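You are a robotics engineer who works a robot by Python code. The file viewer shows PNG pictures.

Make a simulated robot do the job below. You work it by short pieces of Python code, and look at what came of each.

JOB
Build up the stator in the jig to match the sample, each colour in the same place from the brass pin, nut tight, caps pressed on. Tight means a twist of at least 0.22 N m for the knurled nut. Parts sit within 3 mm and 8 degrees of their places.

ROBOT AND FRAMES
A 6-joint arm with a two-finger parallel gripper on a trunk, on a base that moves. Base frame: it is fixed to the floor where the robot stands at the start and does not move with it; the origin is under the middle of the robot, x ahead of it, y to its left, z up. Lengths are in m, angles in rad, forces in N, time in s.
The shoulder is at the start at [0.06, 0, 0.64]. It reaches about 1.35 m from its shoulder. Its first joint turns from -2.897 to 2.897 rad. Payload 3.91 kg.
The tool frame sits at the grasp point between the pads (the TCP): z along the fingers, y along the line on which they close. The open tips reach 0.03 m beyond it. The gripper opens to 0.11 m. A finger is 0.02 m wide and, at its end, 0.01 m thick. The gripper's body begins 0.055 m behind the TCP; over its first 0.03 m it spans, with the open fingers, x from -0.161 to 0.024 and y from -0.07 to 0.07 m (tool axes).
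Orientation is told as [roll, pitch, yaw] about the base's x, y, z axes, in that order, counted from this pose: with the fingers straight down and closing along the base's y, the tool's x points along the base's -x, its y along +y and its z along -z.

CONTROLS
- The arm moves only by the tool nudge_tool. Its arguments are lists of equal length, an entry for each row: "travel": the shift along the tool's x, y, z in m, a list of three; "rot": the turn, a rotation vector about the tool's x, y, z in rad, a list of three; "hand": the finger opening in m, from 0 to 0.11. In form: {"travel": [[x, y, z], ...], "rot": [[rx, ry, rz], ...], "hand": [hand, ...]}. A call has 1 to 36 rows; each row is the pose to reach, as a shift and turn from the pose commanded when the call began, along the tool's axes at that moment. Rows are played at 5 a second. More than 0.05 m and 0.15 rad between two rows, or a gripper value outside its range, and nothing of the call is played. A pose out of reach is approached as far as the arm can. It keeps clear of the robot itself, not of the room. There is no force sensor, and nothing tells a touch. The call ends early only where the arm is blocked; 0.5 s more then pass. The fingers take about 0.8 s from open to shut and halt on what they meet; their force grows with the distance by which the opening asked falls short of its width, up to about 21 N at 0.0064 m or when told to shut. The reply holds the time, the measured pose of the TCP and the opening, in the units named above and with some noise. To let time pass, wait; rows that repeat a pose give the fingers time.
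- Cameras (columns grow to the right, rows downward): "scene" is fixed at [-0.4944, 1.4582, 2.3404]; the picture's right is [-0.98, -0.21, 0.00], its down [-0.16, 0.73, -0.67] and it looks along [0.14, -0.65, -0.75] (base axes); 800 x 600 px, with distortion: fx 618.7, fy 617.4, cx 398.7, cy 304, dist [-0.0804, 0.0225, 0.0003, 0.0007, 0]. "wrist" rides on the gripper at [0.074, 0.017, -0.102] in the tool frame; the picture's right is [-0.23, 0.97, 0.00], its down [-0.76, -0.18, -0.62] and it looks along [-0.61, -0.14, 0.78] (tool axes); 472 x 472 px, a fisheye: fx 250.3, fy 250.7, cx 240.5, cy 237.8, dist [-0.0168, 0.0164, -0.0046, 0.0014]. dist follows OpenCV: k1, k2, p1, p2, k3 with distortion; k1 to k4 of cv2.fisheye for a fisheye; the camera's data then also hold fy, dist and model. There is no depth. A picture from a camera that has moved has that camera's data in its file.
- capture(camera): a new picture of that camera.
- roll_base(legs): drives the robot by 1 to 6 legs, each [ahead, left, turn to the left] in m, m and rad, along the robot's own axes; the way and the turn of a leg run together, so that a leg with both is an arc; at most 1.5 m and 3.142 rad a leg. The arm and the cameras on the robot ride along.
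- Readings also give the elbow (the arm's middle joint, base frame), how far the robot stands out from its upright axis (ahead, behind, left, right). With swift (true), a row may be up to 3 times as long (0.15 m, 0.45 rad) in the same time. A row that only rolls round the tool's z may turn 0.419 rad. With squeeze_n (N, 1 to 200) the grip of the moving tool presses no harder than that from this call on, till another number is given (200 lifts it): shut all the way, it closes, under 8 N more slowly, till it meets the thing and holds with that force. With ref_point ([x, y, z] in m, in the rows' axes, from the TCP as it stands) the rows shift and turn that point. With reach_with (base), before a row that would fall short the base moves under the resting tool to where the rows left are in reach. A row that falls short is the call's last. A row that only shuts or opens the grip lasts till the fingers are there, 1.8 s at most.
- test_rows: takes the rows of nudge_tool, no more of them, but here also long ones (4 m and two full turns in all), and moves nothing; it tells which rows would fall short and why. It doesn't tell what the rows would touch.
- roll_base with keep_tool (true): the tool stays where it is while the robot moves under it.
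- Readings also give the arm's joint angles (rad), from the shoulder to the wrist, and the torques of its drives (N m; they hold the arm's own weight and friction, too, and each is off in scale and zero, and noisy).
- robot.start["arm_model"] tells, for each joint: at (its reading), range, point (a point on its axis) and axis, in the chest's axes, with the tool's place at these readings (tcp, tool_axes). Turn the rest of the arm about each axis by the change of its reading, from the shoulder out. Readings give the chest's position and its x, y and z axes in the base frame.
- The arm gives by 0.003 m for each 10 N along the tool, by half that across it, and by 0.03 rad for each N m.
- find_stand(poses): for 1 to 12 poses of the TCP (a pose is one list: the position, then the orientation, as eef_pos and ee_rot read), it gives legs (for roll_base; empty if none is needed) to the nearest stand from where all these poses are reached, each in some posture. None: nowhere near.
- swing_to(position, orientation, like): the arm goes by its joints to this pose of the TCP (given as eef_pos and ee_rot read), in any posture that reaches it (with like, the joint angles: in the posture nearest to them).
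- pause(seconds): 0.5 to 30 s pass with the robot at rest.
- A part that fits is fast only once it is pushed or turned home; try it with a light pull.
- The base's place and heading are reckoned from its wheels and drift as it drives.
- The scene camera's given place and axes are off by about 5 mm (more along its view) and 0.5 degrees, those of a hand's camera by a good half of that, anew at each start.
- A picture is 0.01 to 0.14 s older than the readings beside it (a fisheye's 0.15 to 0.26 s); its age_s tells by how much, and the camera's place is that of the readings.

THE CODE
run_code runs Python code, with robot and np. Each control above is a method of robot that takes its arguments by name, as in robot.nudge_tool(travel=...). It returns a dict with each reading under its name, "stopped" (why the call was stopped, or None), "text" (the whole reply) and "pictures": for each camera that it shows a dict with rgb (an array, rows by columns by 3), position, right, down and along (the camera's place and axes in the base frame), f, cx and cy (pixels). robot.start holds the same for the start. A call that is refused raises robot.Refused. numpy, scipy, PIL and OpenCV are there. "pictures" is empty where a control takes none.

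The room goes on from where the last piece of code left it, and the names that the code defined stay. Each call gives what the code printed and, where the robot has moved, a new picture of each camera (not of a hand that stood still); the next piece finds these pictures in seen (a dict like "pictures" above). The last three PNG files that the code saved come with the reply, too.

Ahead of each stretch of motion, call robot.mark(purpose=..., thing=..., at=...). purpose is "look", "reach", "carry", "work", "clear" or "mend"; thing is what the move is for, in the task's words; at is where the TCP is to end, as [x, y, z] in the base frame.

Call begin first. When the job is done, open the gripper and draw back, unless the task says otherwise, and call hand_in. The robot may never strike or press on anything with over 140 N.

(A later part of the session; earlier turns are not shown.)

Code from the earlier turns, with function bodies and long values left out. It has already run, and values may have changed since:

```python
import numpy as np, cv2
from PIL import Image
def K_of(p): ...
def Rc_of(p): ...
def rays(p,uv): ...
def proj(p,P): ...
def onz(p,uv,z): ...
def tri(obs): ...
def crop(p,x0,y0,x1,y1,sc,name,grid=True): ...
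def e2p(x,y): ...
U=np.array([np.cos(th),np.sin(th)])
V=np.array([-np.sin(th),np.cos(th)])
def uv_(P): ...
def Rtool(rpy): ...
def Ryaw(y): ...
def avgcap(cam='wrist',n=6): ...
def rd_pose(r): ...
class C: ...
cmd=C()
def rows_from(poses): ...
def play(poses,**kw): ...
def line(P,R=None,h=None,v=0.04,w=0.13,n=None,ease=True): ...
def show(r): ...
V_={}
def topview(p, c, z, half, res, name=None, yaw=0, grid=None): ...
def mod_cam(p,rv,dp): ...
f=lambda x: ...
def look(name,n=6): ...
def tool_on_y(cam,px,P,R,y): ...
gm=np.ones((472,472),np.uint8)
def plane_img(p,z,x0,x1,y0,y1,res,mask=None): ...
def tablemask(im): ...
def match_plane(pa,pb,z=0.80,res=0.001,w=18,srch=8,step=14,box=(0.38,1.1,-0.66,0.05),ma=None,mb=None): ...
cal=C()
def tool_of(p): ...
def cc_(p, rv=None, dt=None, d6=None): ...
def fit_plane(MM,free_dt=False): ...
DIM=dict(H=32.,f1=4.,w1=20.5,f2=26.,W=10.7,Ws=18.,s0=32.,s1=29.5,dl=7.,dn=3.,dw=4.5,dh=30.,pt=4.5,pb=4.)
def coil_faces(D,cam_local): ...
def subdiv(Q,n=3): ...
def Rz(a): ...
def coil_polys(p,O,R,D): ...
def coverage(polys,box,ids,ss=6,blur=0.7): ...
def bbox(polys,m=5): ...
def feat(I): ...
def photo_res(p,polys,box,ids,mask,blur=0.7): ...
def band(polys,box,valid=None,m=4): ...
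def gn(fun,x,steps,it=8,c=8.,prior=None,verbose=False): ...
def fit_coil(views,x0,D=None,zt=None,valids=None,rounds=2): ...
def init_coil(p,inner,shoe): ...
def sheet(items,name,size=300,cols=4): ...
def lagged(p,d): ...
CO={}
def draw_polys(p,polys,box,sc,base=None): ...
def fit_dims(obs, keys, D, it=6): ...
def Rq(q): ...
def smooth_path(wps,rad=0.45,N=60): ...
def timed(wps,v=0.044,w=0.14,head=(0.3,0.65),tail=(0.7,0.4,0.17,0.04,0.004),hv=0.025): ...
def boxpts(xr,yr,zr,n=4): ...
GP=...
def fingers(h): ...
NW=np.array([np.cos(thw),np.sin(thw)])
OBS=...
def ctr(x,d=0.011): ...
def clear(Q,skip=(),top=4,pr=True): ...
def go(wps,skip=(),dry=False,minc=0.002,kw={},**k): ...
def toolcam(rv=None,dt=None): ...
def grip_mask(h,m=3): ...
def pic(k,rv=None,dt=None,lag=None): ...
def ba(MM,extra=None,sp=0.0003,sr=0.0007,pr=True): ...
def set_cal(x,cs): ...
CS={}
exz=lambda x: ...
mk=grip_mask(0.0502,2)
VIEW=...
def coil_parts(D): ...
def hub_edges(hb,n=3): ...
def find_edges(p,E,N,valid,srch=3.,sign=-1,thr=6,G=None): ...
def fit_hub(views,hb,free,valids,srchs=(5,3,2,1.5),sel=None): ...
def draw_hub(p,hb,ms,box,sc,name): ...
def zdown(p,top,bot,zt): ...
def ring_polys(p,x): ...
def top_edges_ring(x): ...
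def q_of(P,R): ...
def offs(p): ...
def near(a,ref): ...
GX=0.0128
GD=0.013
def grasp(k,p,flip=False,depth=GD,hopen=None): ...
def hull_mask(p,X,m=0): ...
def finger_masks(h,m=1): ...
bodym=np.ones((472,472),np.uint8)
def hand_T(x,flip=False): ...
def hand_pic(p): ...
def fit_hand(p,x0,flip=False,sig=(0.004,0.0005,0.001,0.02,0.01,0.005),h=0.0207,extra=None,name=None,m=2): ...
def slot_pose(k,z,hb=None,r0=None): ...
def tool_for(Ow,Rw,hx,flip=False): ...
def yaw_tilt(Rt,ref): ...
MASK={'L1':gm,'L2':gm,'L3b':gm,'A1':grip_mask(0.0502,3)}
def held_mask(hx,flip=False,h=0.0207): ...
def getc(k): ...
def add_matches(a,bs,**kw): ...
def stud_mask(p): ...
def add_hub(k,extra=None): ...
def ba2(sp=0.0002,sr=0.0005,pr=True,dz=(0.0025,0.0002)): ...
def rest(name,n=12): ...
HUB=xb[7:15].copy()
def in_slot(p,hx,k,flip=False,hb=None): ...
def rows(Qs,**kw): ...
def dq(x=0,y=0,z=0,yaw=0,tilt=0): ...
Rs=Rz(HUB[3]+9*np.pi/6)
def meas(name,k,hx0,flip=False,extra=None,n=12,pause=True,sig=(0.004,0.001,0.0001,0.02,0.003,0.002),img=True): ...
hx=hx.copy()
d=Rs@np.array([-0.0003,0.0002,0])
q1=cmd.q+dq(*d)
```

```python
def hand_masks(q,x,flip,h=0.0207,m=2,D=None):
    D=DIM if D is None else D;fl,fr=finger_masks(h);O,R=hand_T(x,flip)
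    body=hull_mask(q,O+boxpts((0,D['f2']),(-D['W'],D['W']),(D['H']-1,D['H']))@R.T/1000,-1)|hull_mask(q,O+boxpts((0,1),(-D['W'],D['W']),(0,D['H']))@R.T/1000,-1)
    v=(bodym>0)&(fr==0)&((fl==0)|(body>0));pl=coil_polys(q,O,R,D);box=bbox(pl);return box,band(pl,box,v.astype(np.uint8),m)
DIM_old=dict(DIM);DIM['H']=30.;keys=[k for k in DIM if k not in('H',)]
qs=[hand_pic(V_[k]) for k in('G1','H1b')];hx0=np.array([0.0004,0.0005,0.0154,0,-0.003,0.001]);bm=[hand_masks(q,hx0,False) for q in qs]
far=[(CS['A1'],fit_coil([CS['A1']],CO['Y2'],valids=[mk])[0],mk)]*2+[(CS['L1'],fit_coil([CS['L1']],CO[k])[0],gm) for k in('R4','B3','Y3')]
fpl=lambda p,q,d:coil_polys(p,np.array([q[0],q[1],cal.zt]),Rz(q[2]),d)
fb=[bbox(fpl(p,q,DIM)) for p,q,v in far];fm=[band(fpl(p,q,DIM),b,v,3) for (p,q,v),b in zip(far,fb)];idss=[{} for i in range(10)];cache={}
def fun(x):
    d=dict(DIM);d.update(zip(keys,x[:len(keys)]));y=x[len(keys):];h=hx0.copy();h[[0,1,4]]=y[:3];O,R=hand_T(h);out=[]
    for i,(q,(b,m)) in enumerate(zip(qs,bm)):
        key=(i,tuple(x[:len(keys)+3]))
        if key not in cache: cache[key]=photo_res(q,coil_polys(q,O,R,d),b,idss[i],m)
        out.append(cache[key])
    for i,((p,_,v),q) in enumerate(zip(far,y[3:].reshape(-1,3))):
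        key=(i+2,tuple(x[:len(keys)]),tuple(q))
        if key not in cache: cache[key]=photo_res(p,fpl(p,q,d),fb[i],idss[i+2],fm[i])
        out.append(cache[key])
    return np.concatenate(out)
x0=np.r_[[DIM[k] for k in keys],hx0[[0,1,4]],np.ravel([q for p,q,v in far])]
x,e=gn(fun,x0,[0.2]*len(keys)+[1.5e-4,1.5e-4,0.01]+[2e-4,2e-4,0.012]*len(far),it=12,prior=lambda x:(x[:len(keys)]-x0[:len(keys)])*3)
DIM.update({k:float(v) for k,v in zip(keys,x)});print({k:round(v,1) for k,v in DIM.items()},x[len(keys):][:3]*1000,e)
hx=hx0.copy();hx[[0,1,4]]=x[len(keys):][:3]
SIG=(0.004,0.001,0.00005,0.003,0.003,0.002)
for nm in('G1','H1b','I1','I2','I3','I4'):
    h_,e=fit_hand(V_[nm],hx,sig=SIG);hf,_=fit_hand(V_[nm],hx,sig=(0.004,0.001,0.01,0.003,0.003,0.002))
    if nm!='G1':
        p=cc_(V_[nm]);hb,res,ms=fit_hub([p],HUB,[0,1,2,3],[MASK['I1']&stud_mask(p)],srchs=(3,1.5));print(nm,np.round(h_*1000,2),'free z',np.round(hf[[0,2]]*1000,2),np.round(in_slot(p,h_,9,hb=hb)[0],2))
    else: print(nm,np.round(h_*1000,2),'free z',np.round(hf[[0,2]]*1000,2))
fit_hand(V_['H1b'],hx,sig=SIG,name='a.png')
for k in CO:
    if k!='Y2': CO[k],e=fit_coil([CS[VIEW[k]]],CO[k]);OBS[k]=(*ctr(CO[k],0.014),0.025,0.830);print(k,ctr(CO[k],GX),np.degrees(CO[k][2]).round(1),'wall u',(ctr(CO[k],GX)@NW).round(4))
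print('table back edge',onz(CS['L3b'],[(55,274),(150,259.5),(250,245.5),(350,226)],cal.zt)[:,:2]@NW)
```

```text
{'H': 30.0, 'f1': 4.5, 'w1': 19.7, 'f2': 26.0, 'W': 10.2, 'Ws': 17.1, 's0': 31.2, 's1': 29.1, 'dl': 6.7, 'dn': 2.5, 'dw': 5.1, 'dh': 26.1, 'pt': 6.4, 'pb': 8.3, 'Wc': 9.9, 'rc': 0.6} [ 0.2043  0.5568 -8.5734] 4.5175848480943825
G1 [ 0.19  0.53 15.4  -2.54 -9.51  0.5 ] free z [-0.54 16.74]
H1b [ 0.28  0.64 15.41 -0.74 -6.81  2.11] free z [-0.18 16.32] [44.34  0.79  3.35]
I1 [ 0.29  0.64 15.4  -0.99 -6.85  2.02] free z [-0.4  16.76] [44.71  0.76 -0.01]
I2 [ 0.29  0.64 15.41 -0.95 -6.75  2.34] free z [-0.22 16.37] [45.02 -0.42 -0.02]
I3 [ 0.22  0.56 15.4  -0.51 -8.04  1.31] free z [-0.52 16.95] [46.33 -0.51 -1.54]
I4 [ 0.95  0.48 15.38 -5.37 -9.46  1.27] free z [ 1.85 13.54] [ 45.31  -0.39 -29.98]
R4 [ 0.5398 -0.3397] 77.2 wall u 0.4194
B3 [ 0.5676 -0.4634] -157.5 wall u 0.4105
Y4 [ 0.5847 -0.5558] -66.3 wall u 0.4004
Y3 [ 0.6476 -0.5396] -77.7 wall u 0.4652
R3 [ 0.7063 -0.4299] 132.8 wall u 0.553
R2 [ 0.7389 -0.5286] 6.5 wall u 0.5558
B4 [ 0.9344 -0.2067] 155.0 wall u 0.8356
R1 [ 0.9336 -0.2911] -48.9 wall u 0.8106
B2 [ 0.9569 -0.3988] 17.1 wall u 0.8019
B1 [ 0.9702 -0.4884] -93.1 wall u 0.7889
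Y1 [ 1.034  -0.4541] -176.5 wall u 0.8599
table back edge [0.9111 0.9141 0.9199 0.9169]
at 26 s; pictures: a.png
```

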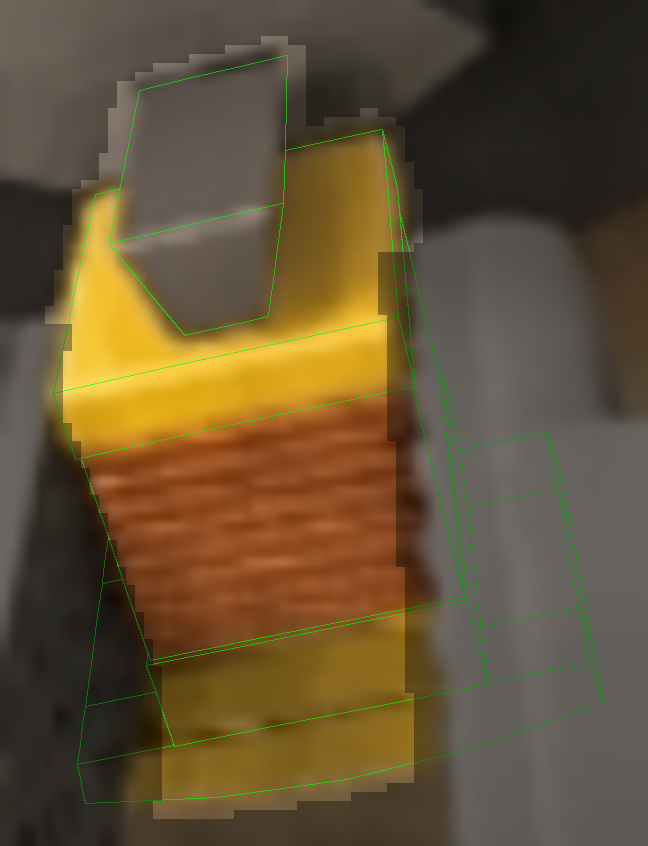

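```python
WALL=0.911
TAIL=(0.7,0.4,0.18,0.06,0.012,0.001)
PLACED={9:'Y'}
def slot_obs():
    for k in PLACED:
        a=HUB[3]+k*np.pi/6
        OBS['slot%d'%k]=(HUB[0]+0.061*np.cos(a),HUB[1]+0.061*np.sin(a),0.019,0.851)
slot_obs()
def yaw_ok(q): 
    b=np.arctan2(q[1]+0.227,q[0]-0.133);return abs(q[3]-b)<2.96
def pick_yaw(a,P):
    b=np.arctan2(P[1]+0.227,P[0]-0.133);y=near(a,b);assert abs(y-b)<2.97,(y,b);return y
def tcp_for_grip(x,yaw,tilt,z):
    # TCP such that the pad point 0.023 beyond it lies on the coil's middle at height z
    return np.r_[ctr(x,GX),z]-Rtool([0,tilt,yaw])@np.array([0,0,0.023])
def release(h=0.038,thing='coil'):
    robot.mark(purpose='clear',thing=thing,at=cmd.q[:3].tolist());q=cmd.q.copy();q[5]=h;return rows([q])
NAMES={'R':'red coil','Y':'yellow coil','B':'blue coil'}
def reach(k,flip=False,tilt=0.,via=(),zup=0.902,hov=0.016,h=0.048,dyaw=0.,dry=False,skip=(),minc=0.004):
    x=CO[k];yaw=pick_yaw(x[2]+(np.pi if flip else 0)+dyaw,x);Pg=tcp_for_grip(x,yaw,tilt,cal.zt+0.030+hov+0.007);q0=cmd.q.copy()
    d=Pg[:2]-q0[:2];d/=np.linalg.norm(d)
    wps=[[q0[0],q0[1],max(zup,q0[2]+0.01),q0[3],q0[4],q0[5]]]+list(via)+[[*(Pg[:2]-0.012*d),max(zup,Pg[2]+0.02),yaw,tilt,h],[*Pg,yaw,tilt,h]]
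    if not dry: robot.mark(purpose='reach',thing=NAMES[k[0]],at=[Pg[0],Pg[1],Pg[2]-hov-0.013])
    return go(wps,tail=TAIL,dry=dry,skip=tuple(skip)+tuple('slot%d'%j for j in range(12))+('hub',),minc=minc)
def see_coil(k,name,n=8):
    P_=look(name,n);p=cc_(P_);MASK[name]=grip_mask(cmd.q[5],2)
    best=None
    for dx,dy in((0,0),(.004,0),(-.004,0),(0,.004),(0,-.004)):
        x,e=fit_coil([p],CO[k]+[dx,dy,0],valids=[MASK[name]],rounds=3)
        if best is None or e<best[1]-0.05:best=(x,e)
        if e<5.2 and (dx,dy)==(0,0) and np.linalg.norm((x-CO[k])[:2])<0.003:break
    x,e=best;print(k,'shift mm',np.round((ctr(x,GX)-ctr(CO[k],GX))*1000,1),'deg',np.degrees(x[2]-CO[k][2]).round(1),'err',round(e,2),'offs',[np.round(o_*1000,1) for o_ in offs(P_)]);CO[k]=x
    pl=coil_polys(p,np.r_[x[:2],cal.zt],Rz(x[2]),DIM);Image.fromarray(draw_polys(p,pl,bbox(pl,12),7)).save('a.png');return P_
release(thing='yellow coil');r=reach('B1',hov=0.018);A2=see_coil('B1','A2')
```

```text
t 26.1 P [0.5609, -0.2167, 0.8638] rot [-0.001, 0.002, -1.541] open 0.0375 stop None dP(mm) [-1.9  1.8 -0.2]
  q [-0.017, -0.244, 0.0, 2.189, 0.003, 1.197, 1.56] tau [0.07, -8.87, -2.08, -19.84, 0.11, -0.11, -0.07]
clear [(('fing', 'B1'), 18), (('fing', 'Y1'), 22), (('fing', 'green'), 27), (('fing', 'capB'), 32)]
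t 30.2 P [0.969, -0.4859, 0.876] rot [-0.004, 0.0, -1.626] open 0.0486 stop None dP(mm) [-1.2  2.5 -1.3]
  q [0.304, 0.501, 0.0, 1.246, 0.0, 1.393, 1.323] tau [0.0, -50.65, -1.33, -20.88, 0.1, -0.29, -0.12]
A2 cam-in-read [ 0.0737  0.0183 -0.1039] cam-in-cmd [ 0.0761  0.0175 -0.1025] [-0.6049 -0.1442  0.7832] [-0.2274  0.9738  0.0037]
B1 shift mm [3.6 2.1] deg 2.4 err 4.91 offs [array([-0.2,  2. , -0. ]), array([ 2.2,  3.3, -1.1])]
at 30 s; pictures: scene, wrist, a.png
```

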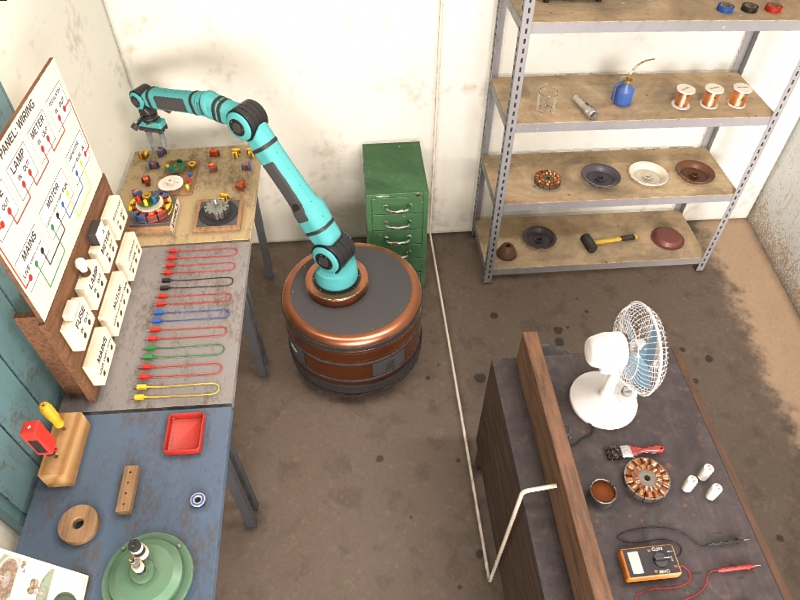

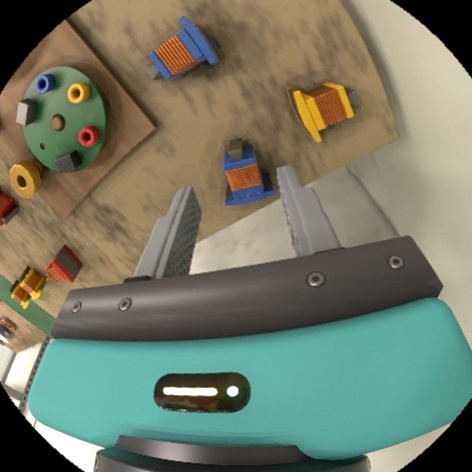

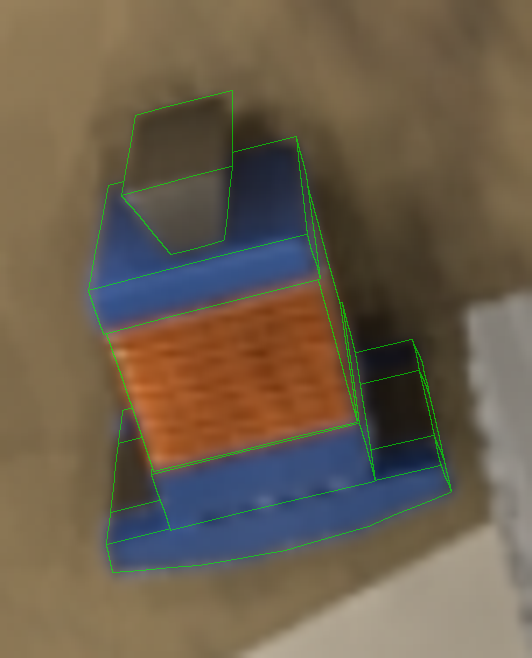

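```python
def refit(k,name):
    x,e=fit_coil([getc(name)],CO[k],valids=[MASK[name]],rounds=4);print(k,'shift',np.round((ctr(x,GX)-ctr(CO[k],GX))*1000,1),np.degrees(x[2]).round(1),round(e,1),'u',(ctr(x,GX)@NW).round(4));CO[k]=x;OBS[k]=(*ctr(x,0.014),0.025,0.830)
    return (getc(name),coil_polys(getc(name),np.r_[x[:2],cal.zt],Rz(x[2]),DIM))
it=[refit(k,'A2') for k in('B2','Y1')];sheet(it,'b.png',size=400,cols=2)
def grasp(k,p,flip=False,depth=GD,tilt=None,dyaw=0.,skip=(),minc=0.002):
    x=CO[k];dP,dr=offs(p);tilt=cmd.q[4] if tilt is None else tilt;yaw=near(x[2]+(np.pi if flip else 0)+dyaw-dr[2],cmd.q[3]);h=cmd.q[5]
    Pg=tcp_for_grip(x,yaw,tilt,cal.zt+0.030-depth+0.007)-dP
    T,Q=timed([cmd.q,[Pg[0],Pg[1],Pg[2]+depth+0.006,yaw,tilt,h],[*Pg,yaw,tilt,h]],v=0.016,head=(0.5,),tail=(0.55,0.18,0.03));o=clear(Q[::6],(k,)+tuple(skip));assert o[0][1]>minc
    r=rows(np.vstack([T,np.r_[T[-1][:5],0]]));del OBS[k];return r
def in_hand(k,name,flip=False,n=10):
    P_=look(name,n);g=cc_(P_);x=CO[k];Ow=np.r_[ctr(x,GX),cal.zt+0.030];x0=np.r_[g['tR'].T@(Ow-g['tP']),0,0,0];x0[1]=0.0005;x0[4]=-0.007
    x0[3]=-cmd.q[4]
    hf,e=fit_hand(P_,x0,flip,sig=(0.004,0.001,0.01,0.003,0.003,0.002));h_,e2=fit_hand(P_,x0,flip,sig=SIG,name='a.png');hp,_=fit_hand(P_,x0,flip,sig=(0.004,0.001,0.00005,0.1,0.003,0.002))
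    print('expected',np.round(x0*1000,1),'\nfit',np.round(h_*1000,1),round(e2,1),'free z',np.round(hf*1000,1),'free pitch',np.round(hp*1000,1));MASK[name]=held_mask(h_,flip);return h_,hf
r=grasp('B1',A2);h_,hf=in_hand('B1','G2')
crop(V_['A2'],280,0,472,240,4,'c.png');
```

```text
B2 shift [3.3 1.1] 14.1 5.4 u 0.8054
Y1 shift [3.4 0.9] -167.6 4.0 u 0.8634
clear [(('fing', 'Y1'), 13), (('fing', 'table'), 18), (('body', 'wall'), 44), (('cam', 'wall'), 50)]
t 32.0 P [0.9733, -0.4855, 0.8467] rot [-0.005, 0.005, -1.586] open 0.0205 stop None dP(mm) [-0.7  2.7  0.3]
  q [0.302, 0.515, 0.0, 1.279, 0.002, 1.347, 1.285] tau [0.32, -52.14, -1.08, -21.09, 0.14, -0.06, -0.18]
G2 cam-in-read [ 0.0736  0.0176 -0.1027] cam-in-cmd [ 0.0757  0.0176 -0.1033] [-0.6032 -0.1471  0.7839] [-0.2294  0.9733  0.0062]
expected [ 0.1  0.5 17.8 -0.  -7.   0. ] 
fit [-1.1  0.7 17.8 -5.1 -5.9 -0.6] 5.2 free z [-1.5  0.5 18.7 -5.7 -5.3 -0.5] free pitch [ -1.1   0.6  17.8 -23.1  -5.9  -0.1]
at 32 s; pictures: scene, wrist, b.png, a.png, c.png
```

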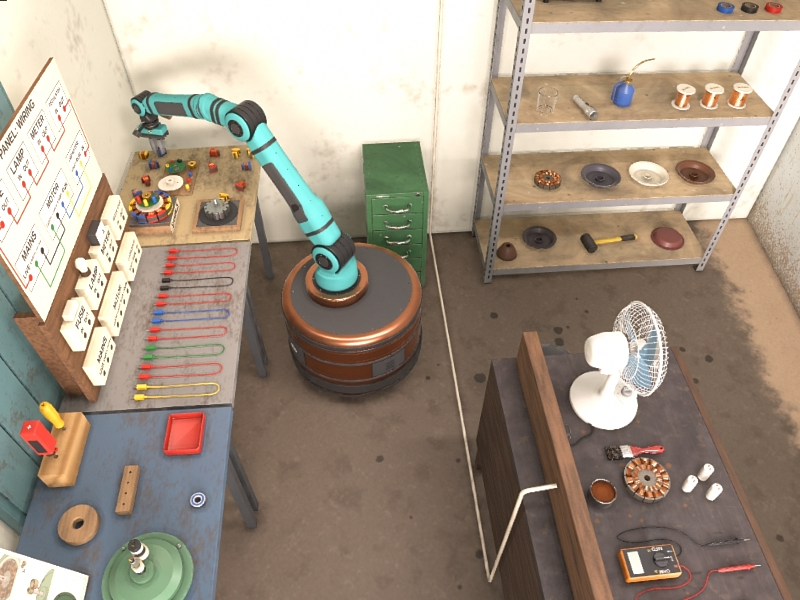

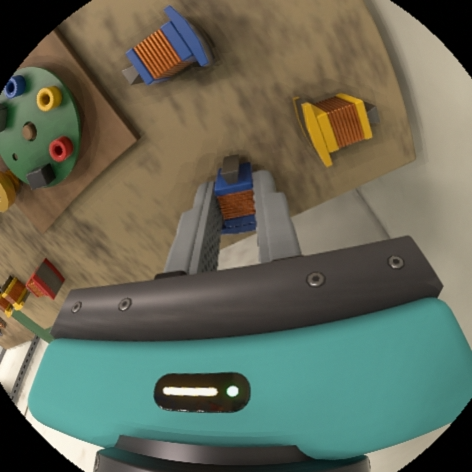

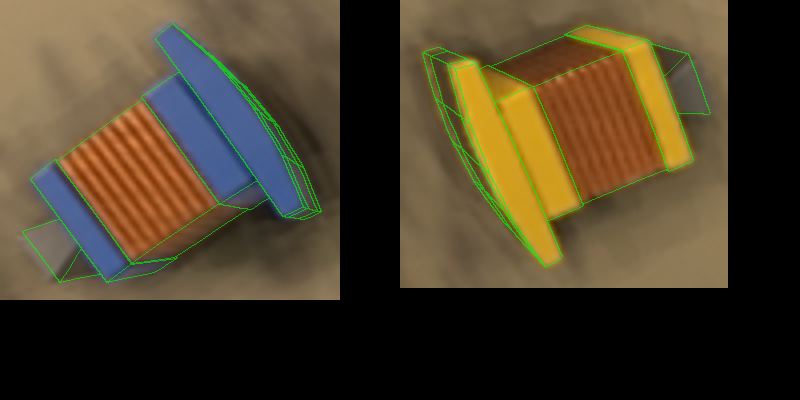

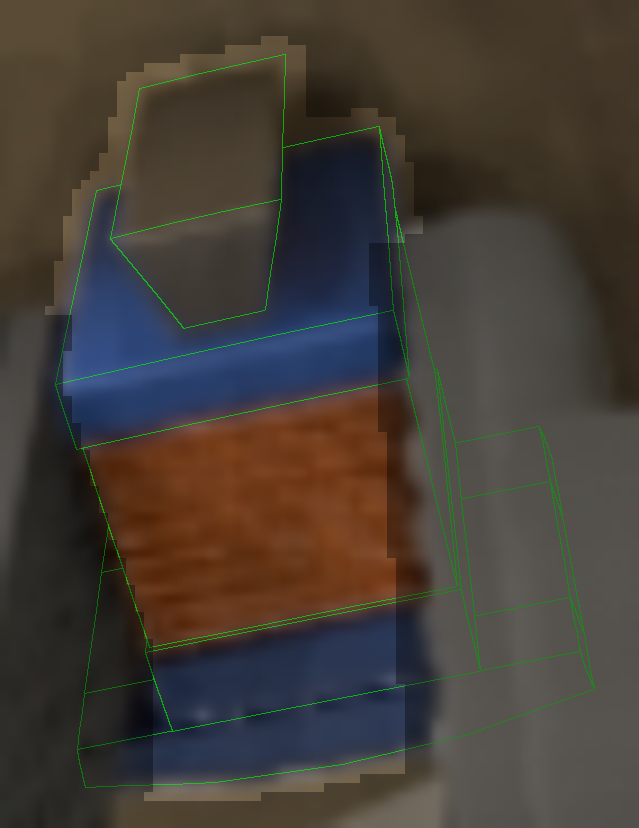

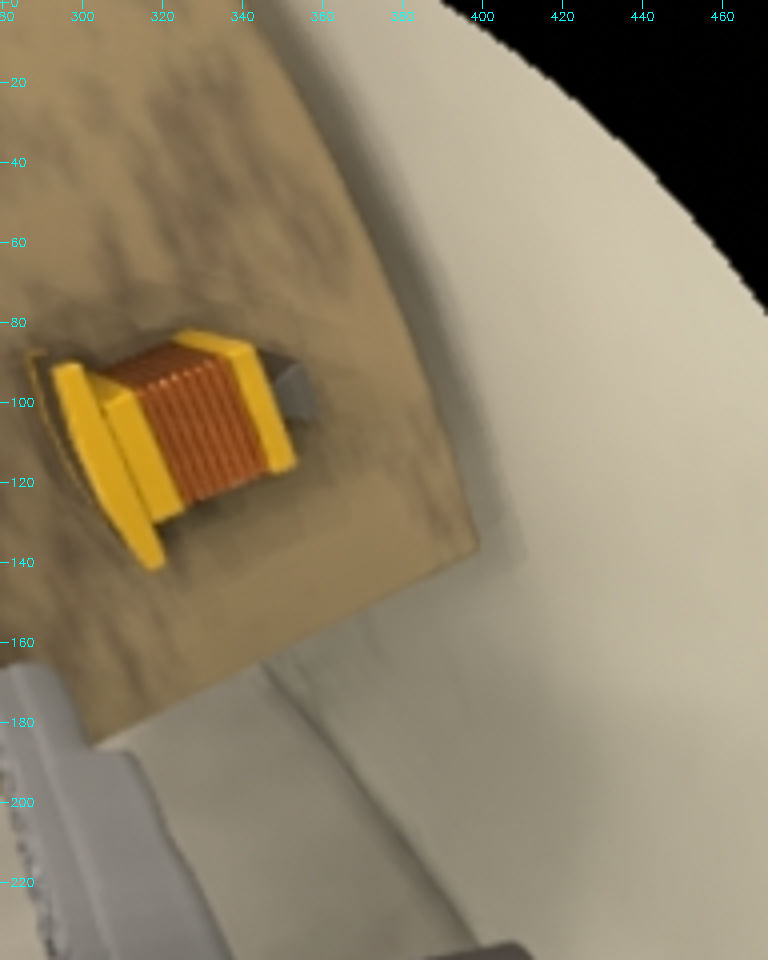

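```python
DEV=np.array([-0.0009,0.0011,0.0005]);RT=0.0458;TT=-0.0001
def placed_mask(p):
    return np.ones((472,472),np.uint8)
def carry(k,slot,hx_,flip=False,via=(),zlift=0.90,hov=0.008,dry=False,minc=0.003,side=None):
    Ow,Rw=slot_pose(slot,HUB[2]+hov,r0=RT);P,Rt=tool_for(Ow,Rw,hx_,flip);y_,tl,rl=yaw_tilt(Rt,0);yw=pick_yaw(y_,P)+0.001;P=P-DEV;q0=cmd.q.copy()
    e1=P[:2]-[0.133,-0.227];e1/=np.linalg.norm(e1);e2=np.array([-e1[1],e1[0]]);sd=np.r_[-e1-e2*(1 if side is None else side),0]
    Ph=P+0.0012*sd;Pp=P+0.004*sd+[0,0,0.02]
    wps=[[q0[0],q0[1],max(zlift,q0[2]+0.03),q0[3],q0[4],0]]+list(via)+[[*Pp,yw,tl,0],[*Ph,yw,tl,0]]
    if not dry: robot.mark(purpose='carry',thing=NAMES[k[0]],at=[P[0],P[1],P[2]-hov-0.03])
    cur.update(k=k,slot=slot,hx=hx_.copy(),flip=flip)
    return go(wps,tail=TAIL,dry=dry,minc=minc)
cur={}
def hub_sel(ID):
    return np.array([(k not in PLACED) or j in(1,2,3) for k,j in ID])
def meas(name,n=10,pause=False,refit=True,img=True):
    k,hx0,flip=cur['slot'],cur['hx'],cur['flip']
    P_=rest(name,n) if pause else look(name,n);MASK[name]=held_mask(hx0,flip);p=cc_(P_);v=MASK[name]&stud_mask(p)
    hb,res,ms=fit_hub([p],HUB,[0,1],[v],srchs=(3,2),sel=hub_sel);hb,res,ms=fit_hub([p],hb,[0,1,2,3],[v],srchs=(2,1.5),sel=hub_sel)
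    hx_,e=fit_hand(P_,hx0,flip,sig=SIG) if refit else (hx0,0);pos,rot=in_slot(p,hx_,k,flip,hb);dev=(p['tP']-(hb-HUB)[:3]-P_['cP'])*1000
    print('   hub',np.round((hb-HUB)[:4]*1000,2),len(res),np.median(np.abs(res)).round(2),'hand',np.round(hx_*1000,1),round(e,1),'\n   SLOT r,t,z',np.round(pos,2),'rot',np.round(rot*1000,1),'dev',np.round(dev,2))
    if img:
        b=(185,110,285,210);a=crop(p,*b,8,'b.png')
        for u in proj(p,hub_edges(hb,5)[0]): cv2.circle(a,tuple(np.round((u-b[:2]+.5)*8-.5).astype(int)),1,(255,0,0),-1)
        Image.fromarray(a).save('b.png')
    P_['hb'],P_['hx'],P_['pos'],P_['dev'],P_['ms']=hb,hx_,pos,dev,ms[0];cur.update(pos=pos,rot=rot,hxm=hx_,dev=dev);return pos,rot
hx=np.array([-0.0010,0.0006,0.0176,-0.001,-0.006,0.001])
r=carry('B1',11,hx,zlift=0.912);meas('H2');
hf,_=fit_hand(V_['H2'],hx,sig=(0.004,0.001,0.01,0.003,0.003,0.002));print(hf*1000)
```

```text
clear [(('fing', 'table'), 17), (('fing', 'hub'), 26), (('fing', 'Y1'), 32), (('fing', 'slot9'), 35)]
t 36.6 P [0.6096, -0.1861, 0.9074] rot [0.0, 0.003, -0.5] open 0.0205 stop None dP(mm) [-1.3  2.5  1.5]
  q [-0.079, -0.176, 0.0, 2.049, 0.002, 1.271, 0.581] tau [0.26, -12.38, -2.53, -21.26, 0.18, -0.38, -0.16]
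H2 cam-in-read [ 0.0731  0.0168 -0.1022] cam-in-cmd [ 0.0752  0.0184 -0.1038] [-0.6054 -0.1418  0.7832] [-0.227   0.9739  0.0007]
   hub [-0.58 -0.68 -0.35  0.47] 154 0.11 hand [-0.9  0.4 17.6 -5.8 -5.7 -0.3] 5.6 
   SLOT r,t,z [45.97 -0.69  9.13] rot [-0.3 -3.4 -0.5] dev [0.14 1.91 1.67]
[-1.3806  0.3066 18.3301 -4.8669 -5.9819 -0.0908]
at 37 s; pictures: scene, wrist, b.png
```

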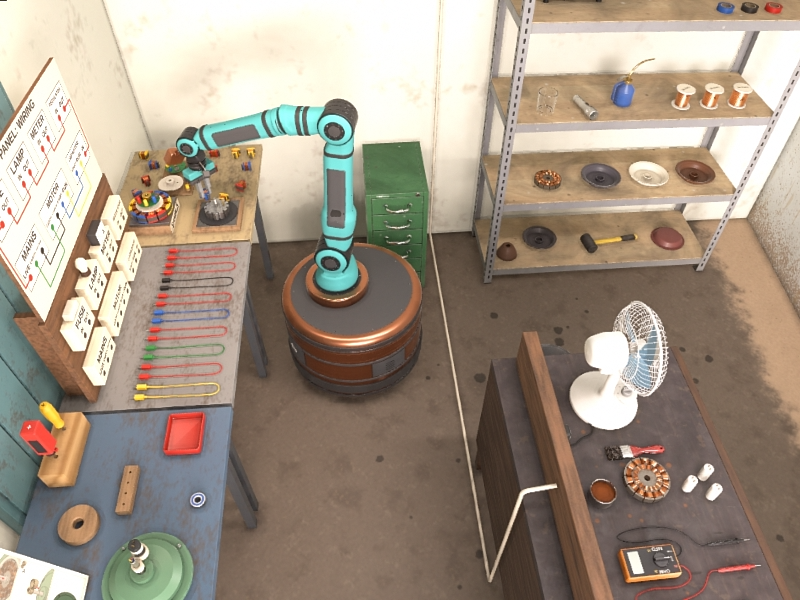

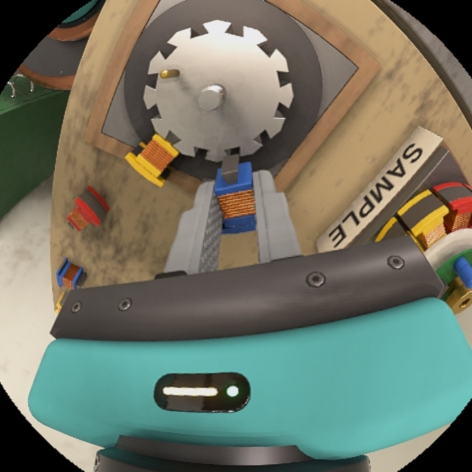

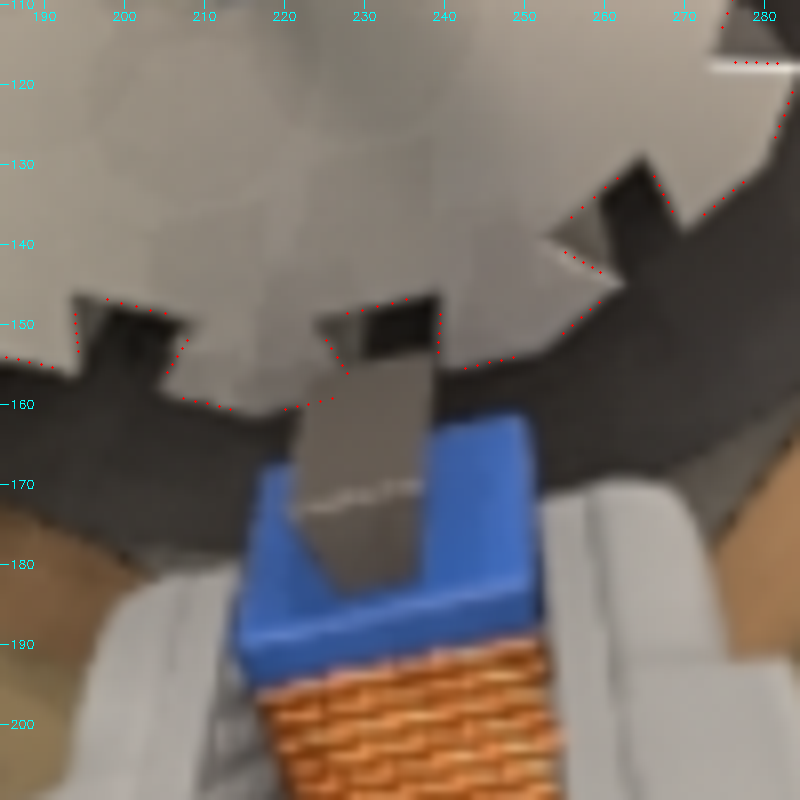

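```python
def enter(name,zend=-4.,tt=None,rt=None):
    pos=cur['pos'];Rs=Rz(HUB[3]+cur['slot']*np.pi/6);d=Rs@np.array([(RT if rt is None else rt)*1000-pos[0],(TT if tt is None else tt)*1000-pos[1],0])/1000;q0=cmd.q.copy();z0=pos[2]
    zs=[z0-(z0-1.5)*0.3,z0-(z0-1.5)*0.7,1.5,-1,zend+0.6,zend+0.05,zend];fs=[0.5,1,1,1,1,1,1]
    print('corr mm',d*1000);r=rows([q0+dq(*(d*f))+dq(z=(z-z0)/1000) for f,z in zip(fs,zs)]);cur['zc']=zend;dv=cur['dev'][2]
    meas(name,refit=False);ok=cur['pos'][2]<zend+2.0;print('IN' if ok else 'NOT IN');return ok
def seat(name,zend=-31.2):
    q0=cmd.q.copy();z0=cur['zc'];D=z0-zend;fr=[0.12,0.38,0.66,0.86,0.96,1.0,1.0] if D>18 else [0.2,0.55,0.85,0.98,1.0]
    r=rows([q0+dq(z=-D*f/1000) for f in fr[:-1]]);cur['zc']=zend
    return r
ok=enter('E2')
if ok:
    seat('S2');meas('S2',refit=False)
```

```text
corr mm [0.1255 0.6017 0.    ]
t 38.1 P [0.6097, -0.1858, 0.8933] rot [0.002, 0.005, -0.501] open 0.0205 stop None dP(mm) [-1.4  2.2  0.5]
  q [-0.079, -0.171, 0.0, 2.07, 0.005, 1.244, 0.581] tau [1.17, -11.1, -2.06, -20.53, -0.09, -0.16, -0.21]
E2 cam-in-read [ 0.0726  0.0176 -0.1025] cam-in-cmd [ 0.0744  0.0188 -0.1034] [-0.6054 -0.1408  0.7834] [-0.2278  0.9737 -0.001 ]
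   hub [ 0.02  0.2  -1.    0.45] 152 0.14 hand [-1.   0.6 17.6 -1.  -6.   1. ] 0 
   SLOT r,t,z [46.4  -0.39 -3.78] rot [ 0.3  1.3 -1. ] dev [0.47 1.14 1.84]
IN
t 39.5 P [0.6103, -0.1865, 0.8683] rot [0.002, 0.003, -0.501] open 0.0205 stop None dP(mm) [-0.8  1.5  2.7]
  q [-0.08, -0.159, 0.0, 2.105, 0.003, 1.196, 0.583] tau [1.01, -9.58, -2.02, -16.94, -0.73, -0.53, -0.1]
S2 cam-in-read [ 0.0742  0.0167 -0.1035] cam-in-cmd [ 0.0754  0.0176 -0.1065] [-0.6051 -0.1404  0.7837] [-0.2267  0.974  -0.0006]
   hub [-1.4  -0.78  0.39  1.79] 148 0.16 hand [-1.   0.6 17.6 -1.  -6.   1. ] 0 
   SLOT r,t,z [ 46.18  -0.09 -29.3 ] rot [-0.1  1.8 -1.2] dev [0.49 1.58 3.51]
at 39 s; pictures: scene, wrist, b.png
```

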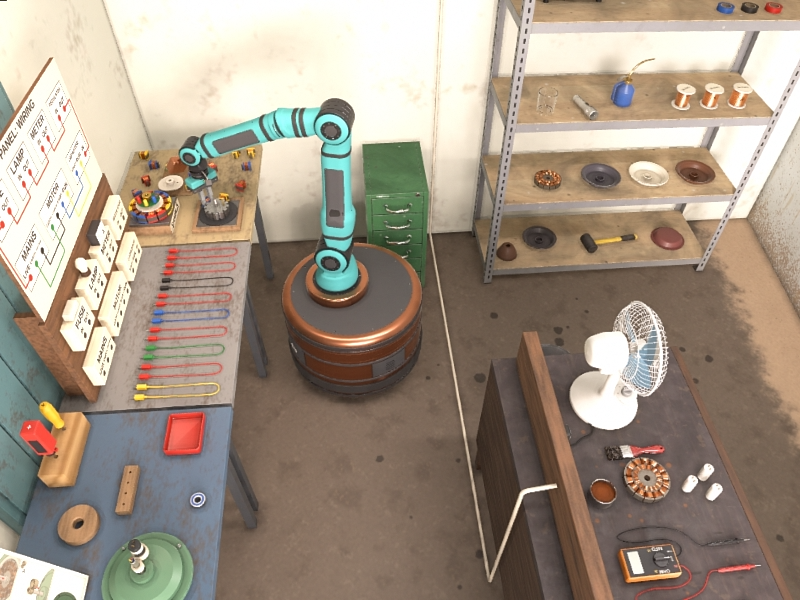

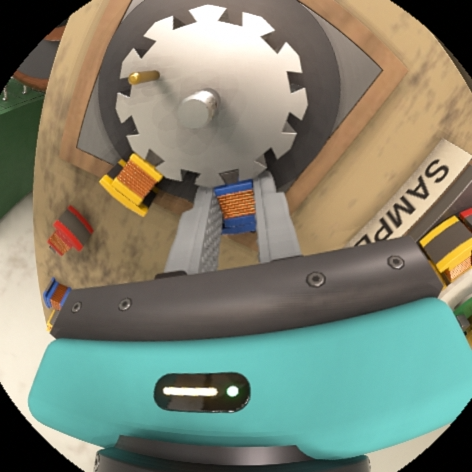

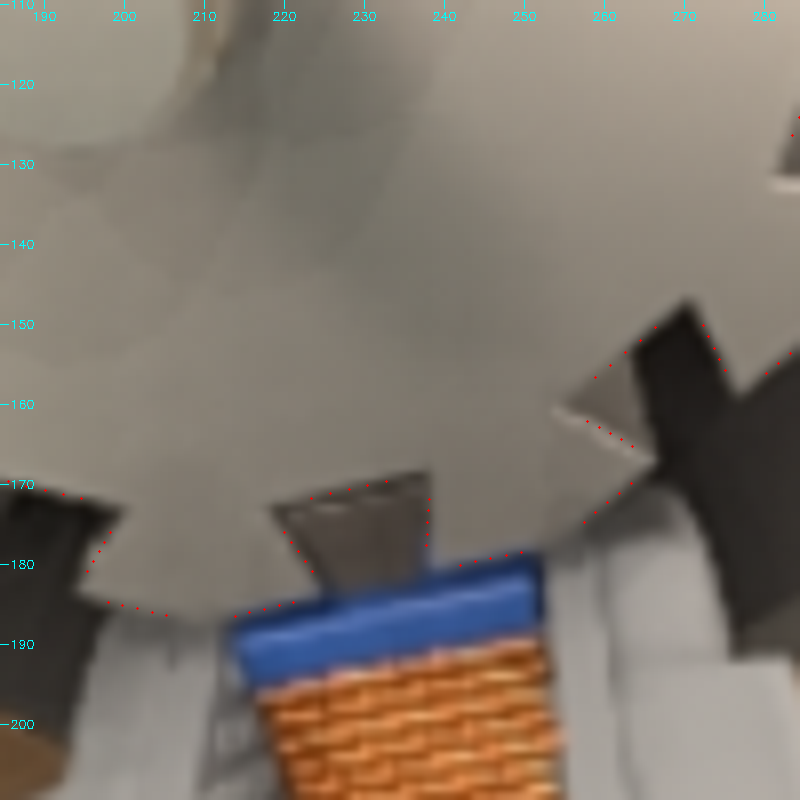

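```python
RT=0.0460;DEV=np.array([-0.0003,0.0014,0.0011])
def done_slot():
    PLACED[cur['slot']]=cur['k'][0];slot_obs()
release(thing='blue coil');done_slot()
r=reach('Y4',zup=0.895);A3=see_coil('Y4','A3')
```

```text
t 40.0 P [0.6115, -0.1863, 0.8654] rot [0.0, 0.003, -0.501] open 0.0373 stop None dP(mm) [ 0.4  1.7 -0.2]
  q [-0.079, -0.157, 0.0, 2.11, 0.002, 1.19, 0.581] tau [0.36, -13.69, -1.5, -20.43, 0.29, -0.16, -0.15]
clear [(('fing', 'Y4'), 16), (('fing', 'Y3'), 16), (('fing', 'sign2'), 29), (('fing', 'B3'), 35)]
t 43.7 P [0.5828, -0.555, 0.8754] rot [0.003, 0.004, -1.154] open 0.0475 stop None dP(mm) [-1.9  0.8  0.1]
  q [0.635, -0.03, 0.0, 1.965, 0.005, 1.206, 0.522] tau [-0.97, -21.38, -1.23, -20.58, 0.23, -0.43, -0.04]
A3 cam-in-read [ 0.0735  0.0187 -0.1034] cam-in-cmd [ 0.0746  0.0167 -0.1038] [-0.6042 -0.141   0.7843] [-0.2278  0.9737 -0.0004]
Y4 shift mm [ 0.  -1.8] deg -0.6 err 4.57 offs [array([-0.9,  0.2,  1.1]), array([ 3. ,  0.3, -1.5])]
at 44 s; pictures: scene, wrist, a.png
```

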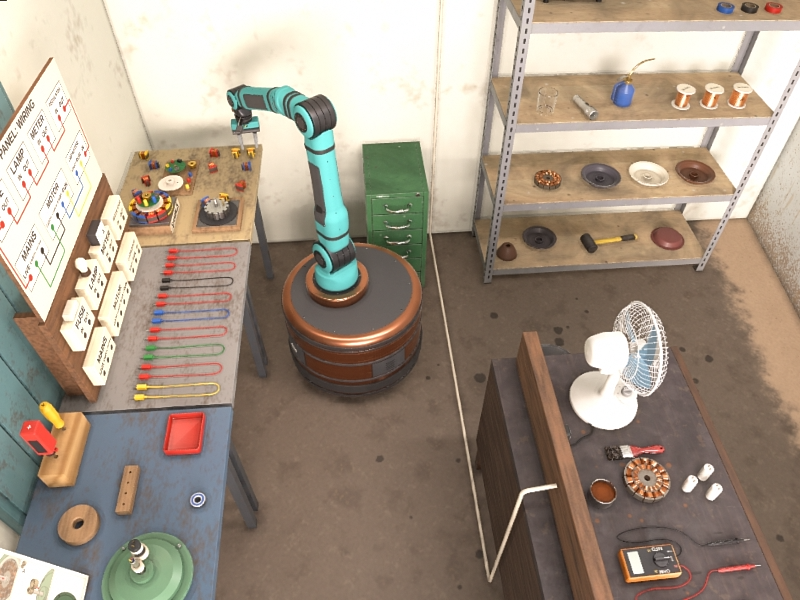

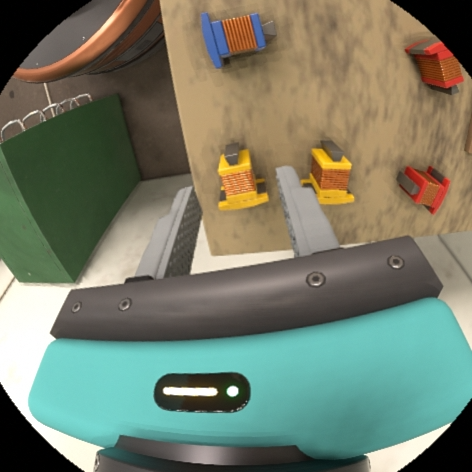

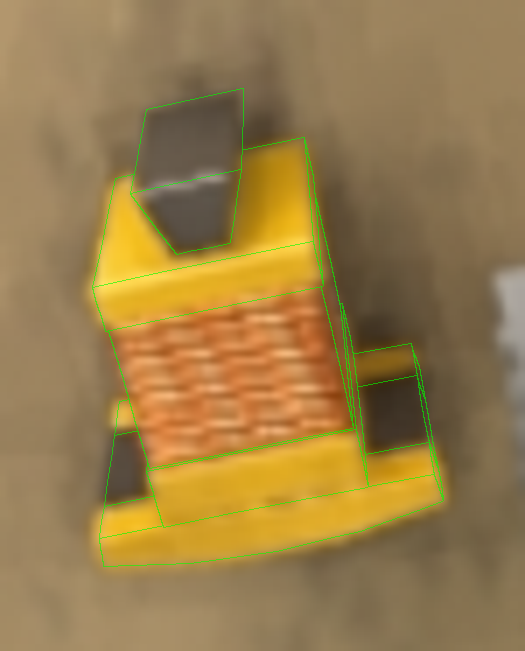

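```python
for k in('Y3','B3','R3','R2'): refit(k,'A3')
OBS.update({'stud':(HUB[0],HUB[1],0.0065,0.890),'pin':(0.5332,-0.1668,0.003,0.878),'hub':(HUB[0],HUB[1],0.047,0.851)})
def hold(hx_,flip=False):
    O,R=hand_T(hx_,flip);GP['held']=np.vstack([O+boxpts(xr,yr,(0,30),3)@R.T/1000 for xr,yr in(((-6.7,0),(-5,5)),((0,26),(-10,10)),((26,31),(-17,17)))])
def clear(Q,skip=(),top=4,pr=True):
    res={}
    for q in Q:
        R=Rq(q)
        for nm,G in list(GP.items())+[('fing',fingers(q[5] if q[5]>0 else 0.0205))]:
            X=q[:3]+G@R.T
            ds={'wall':WALL-(X[:,:2]@NW).max(),'side':(X[:,:2]@V).min()+0.99,'table':X[:,2].min()-cal.zt,'panel':np.max([0.66-X[:,:2]@U,-0.18-X[:,:2]@V],0).min()}
            if nm=='held':del ds['table']
            for k,(x,y,r_,zt) in OBS.items():
                if k in skip and nm in('fing','held'):continue
                a=np.hypot(X[:,0]-x,X[:,1]-y)-r_;b=X[:,2]-zt;ds[k]=np.where((a>0)&(b>0),np.hypot(a,b),np.maximum(a,b)).min()
            for k,d in ds.items(): res[nm,k]=min(res.get((nm,k),9),d)
    o=sorted(res.items(),key=lambda t:t[1])[:top]
    if pr: print('clear',[(k,round(d*1000)) for k,d in o])
    return o
_rel=release
def release(h=0.038,thing='coil'):
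    GP.pop('held',None);return _rel(h,thing)
BIAS={'Y':0.0012,'B':0.0002,'R':0.0005}
def settle_hx(k,name,h_,hf,flip=False):
    x0=h_.copy();x0[2]=0.5*(h_[2]+0.0005)+0.5*(hf[2]-BIAS[k[0]]);x0[3]=-cmd.q[4];h2,e=fit_hand(V_[name],x0,flip,sig=(0.004,0.001,0.00005,0.001,0.003,0.002));h2[3]=x0[3];print('use',np.round(h2*1000,1));hold(h2,flip);return h2
r=grasp('Y4',A3);h_,hf=in_hand('Y4','G3');hx=settle_hx('Y4','G3',h_,hf)
assert abs(r['opening']-0.0205)<0.001
y0=cmd.q[3]
r=carry('Y4',3,hx,zlift=0.90,via=[[0.585,-0.27,0.955,y0+0.62*(1.6-y0),0,0],[0.565,-0.135,0.955,y0+0.93*(1.6-y0),0,0]]);meas('H3');
```

```text
Y3 shift [ 0.9 -1.5] -77.5 4.1 u 0.4657
B3 shift [ 0.5 -1.3] -157.0 5.4 u 0.4106
R3 shift [ 1.2 -1. ] 133.3 6.0 u 0.5538
R2 shift [ 0.3 -0.6] 4.6 4.5 u 0.5559
clear [(('fing', 'Y3'), 5), (('fing', 'table'), 17), (('fing', 'B3'), 57), (('body', 'Y4'), 71)]
t 45.5 P [0.5832, -0.5561, 0.845] rot [0.002, 0.001, -1.164] open 0.0203 stop None dP(mm) [-2.4  1.7 -0.2]
  q [0.634, -0.014, 0.0, 2.005, 0.002, 1.147, 0.532] tau [0.21, -21.14, -1.69, -19.53, 0.0, -0.2, -0.19]
G3 cam-in-read [ 0.0742  0.0191 -0.1024] cam-in-cmd [ 0.0766  0.0172 -0.1023] [-0.6085 -0.1408  0.781 ] [-0.2271  0.9739 -0.0013]
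expected [-1.4  0.5 15.9 -0.  -7.   0. ] 
fit [-0.9  0.7 15.9 -2.2 -6.7  0.2] 5.9 free z [-1.8  0.4 17.5 -1.8 -6.7  0.4] free pitch [ -0.9   0.7  16.  -11.6  -6.8   0.3]
use [-1.2  0.6 16.4 -0.  -5.7  0.3]
clear [(('held', 'hub'), 7), (('held', 'stud'), 11), (('fing', 'table'), 16), (('fing', 'Y3'), 19)]
t 51.7 P [0.5577, -0.1006, 0.9035] rot [0.003, 0.001, 1.595] open 0.0203 stop None dP(mm) [-1.4  3.  -0.6]
  q [-0.283, -0.237, 0.0, 2.108, -0.002, 1.272, -1.309] tau [0.19, -9.67, -1.76, -20.95, 0.47, -0.13, -0.04]
H3 cam-in-read [ 0.0755  0.0166 -0.1032] cam-in-cmd [ 0.0724  0.0177 -0.1027] [-0.6053 -0.1413  0.7834] [-0.2277  0.9737 -0.0002]
   hub [-0.15 -2.2   0.13 -0.69] 149 0.12 hand [-1.4  0.5 16.4 -2.2 -5.4  0.1] 4.7 
   SLOT r,t,z [47.34  0.54  6.95] rot [ 0.4 -0.7  0. ] dev [-0.12  4.04  0.07]
at 52 s; pictures: scene, wrist, a.png, b.png
```

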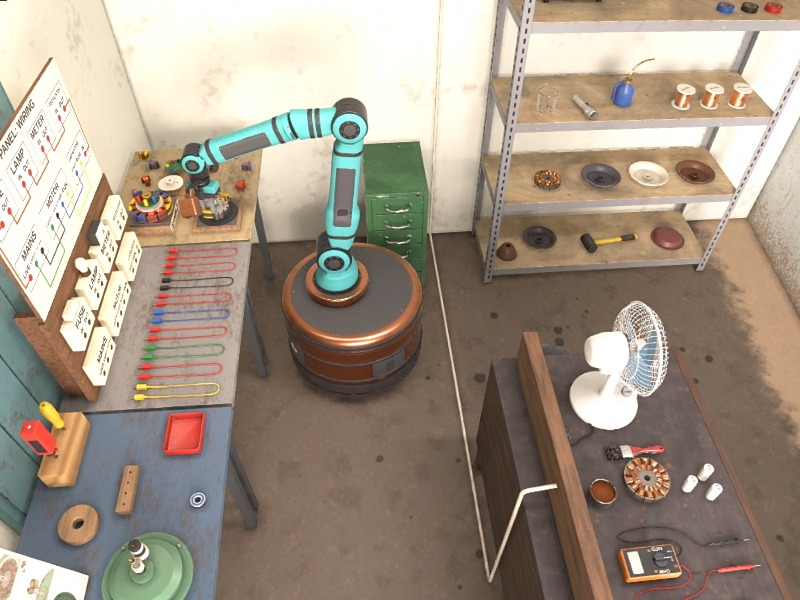

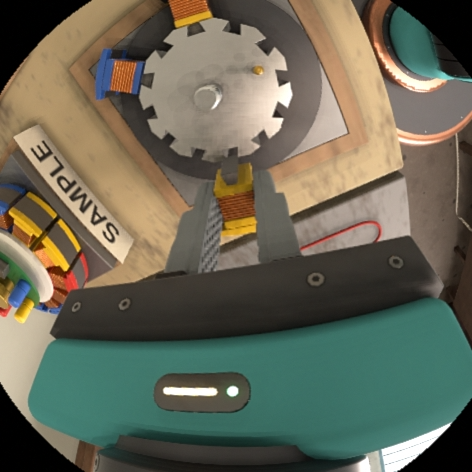

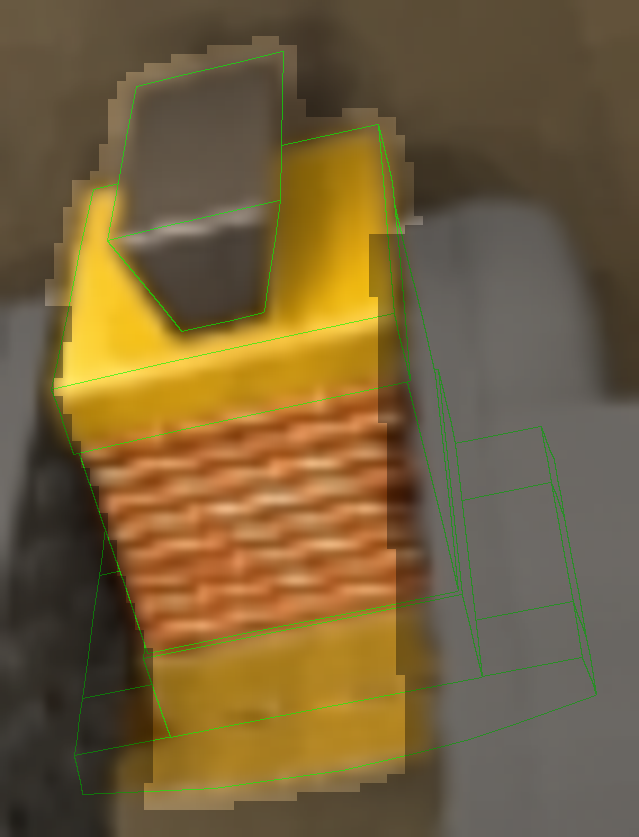

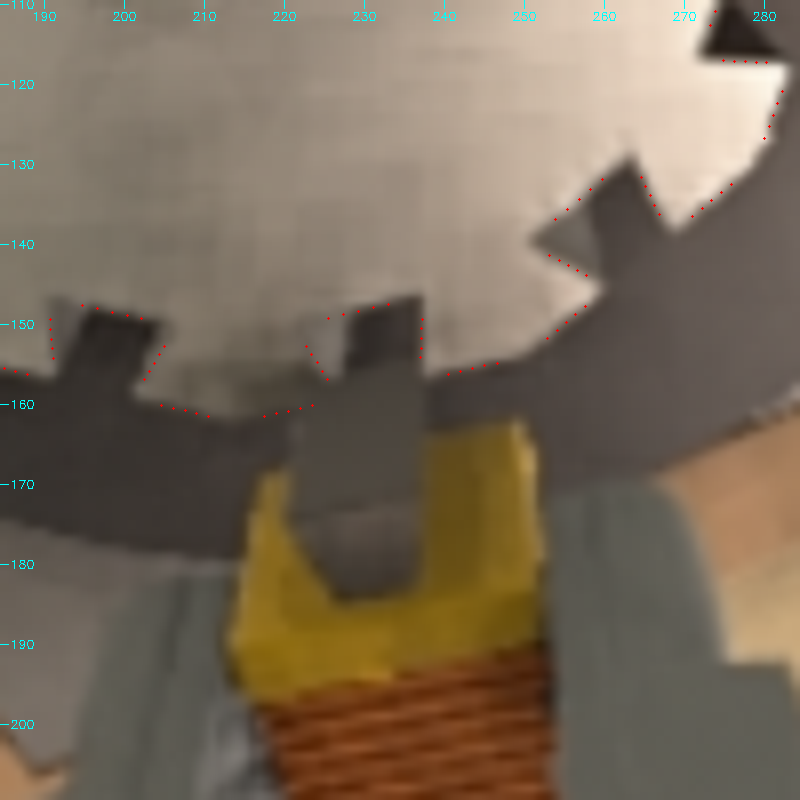

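```python
ok=enter('E3')
if ok:
    seat('S3',-31.0);meas('S3',refit=False)
```

```text
corr mm [ 0.6751 -1.3189  0.    ]
t 53.1 P [0.5582, -0.1023, 0.8965] rot [-0.004, 0.002, 1.594] open 0.0203 stop None dP(mm) [-1.6  2.6  3.4]
  q [-0.281, -0.236, 0.0, 2.119, -0.005, 1.257, -1.311] tau [0.7, -5.15, -1.29, -16.17, 0.33, -0.22, -0.17]
E3 cam-in-read [ 0.0742  0.0171 -0.1025] cam-in-cmd [ 0.0713  0.0191 -0.106 ] [-0.604  -0.1425  0.7841] [-0.2265  0.974   0.0025]
   hub [-1.33 -0.56 -0.49  1.25] 144 0.14 hand [-1.2  0.6 16.4 -0.  -5.7  0.3] 0 
   SLOT r,t,z [44.91 -0.05 -0.16] rot [-2.2  3.3 -0.5] dev [-0.25  3.26  3.85]
NOT IN
at 53 s; pictures: scene, wrist, b.png
```

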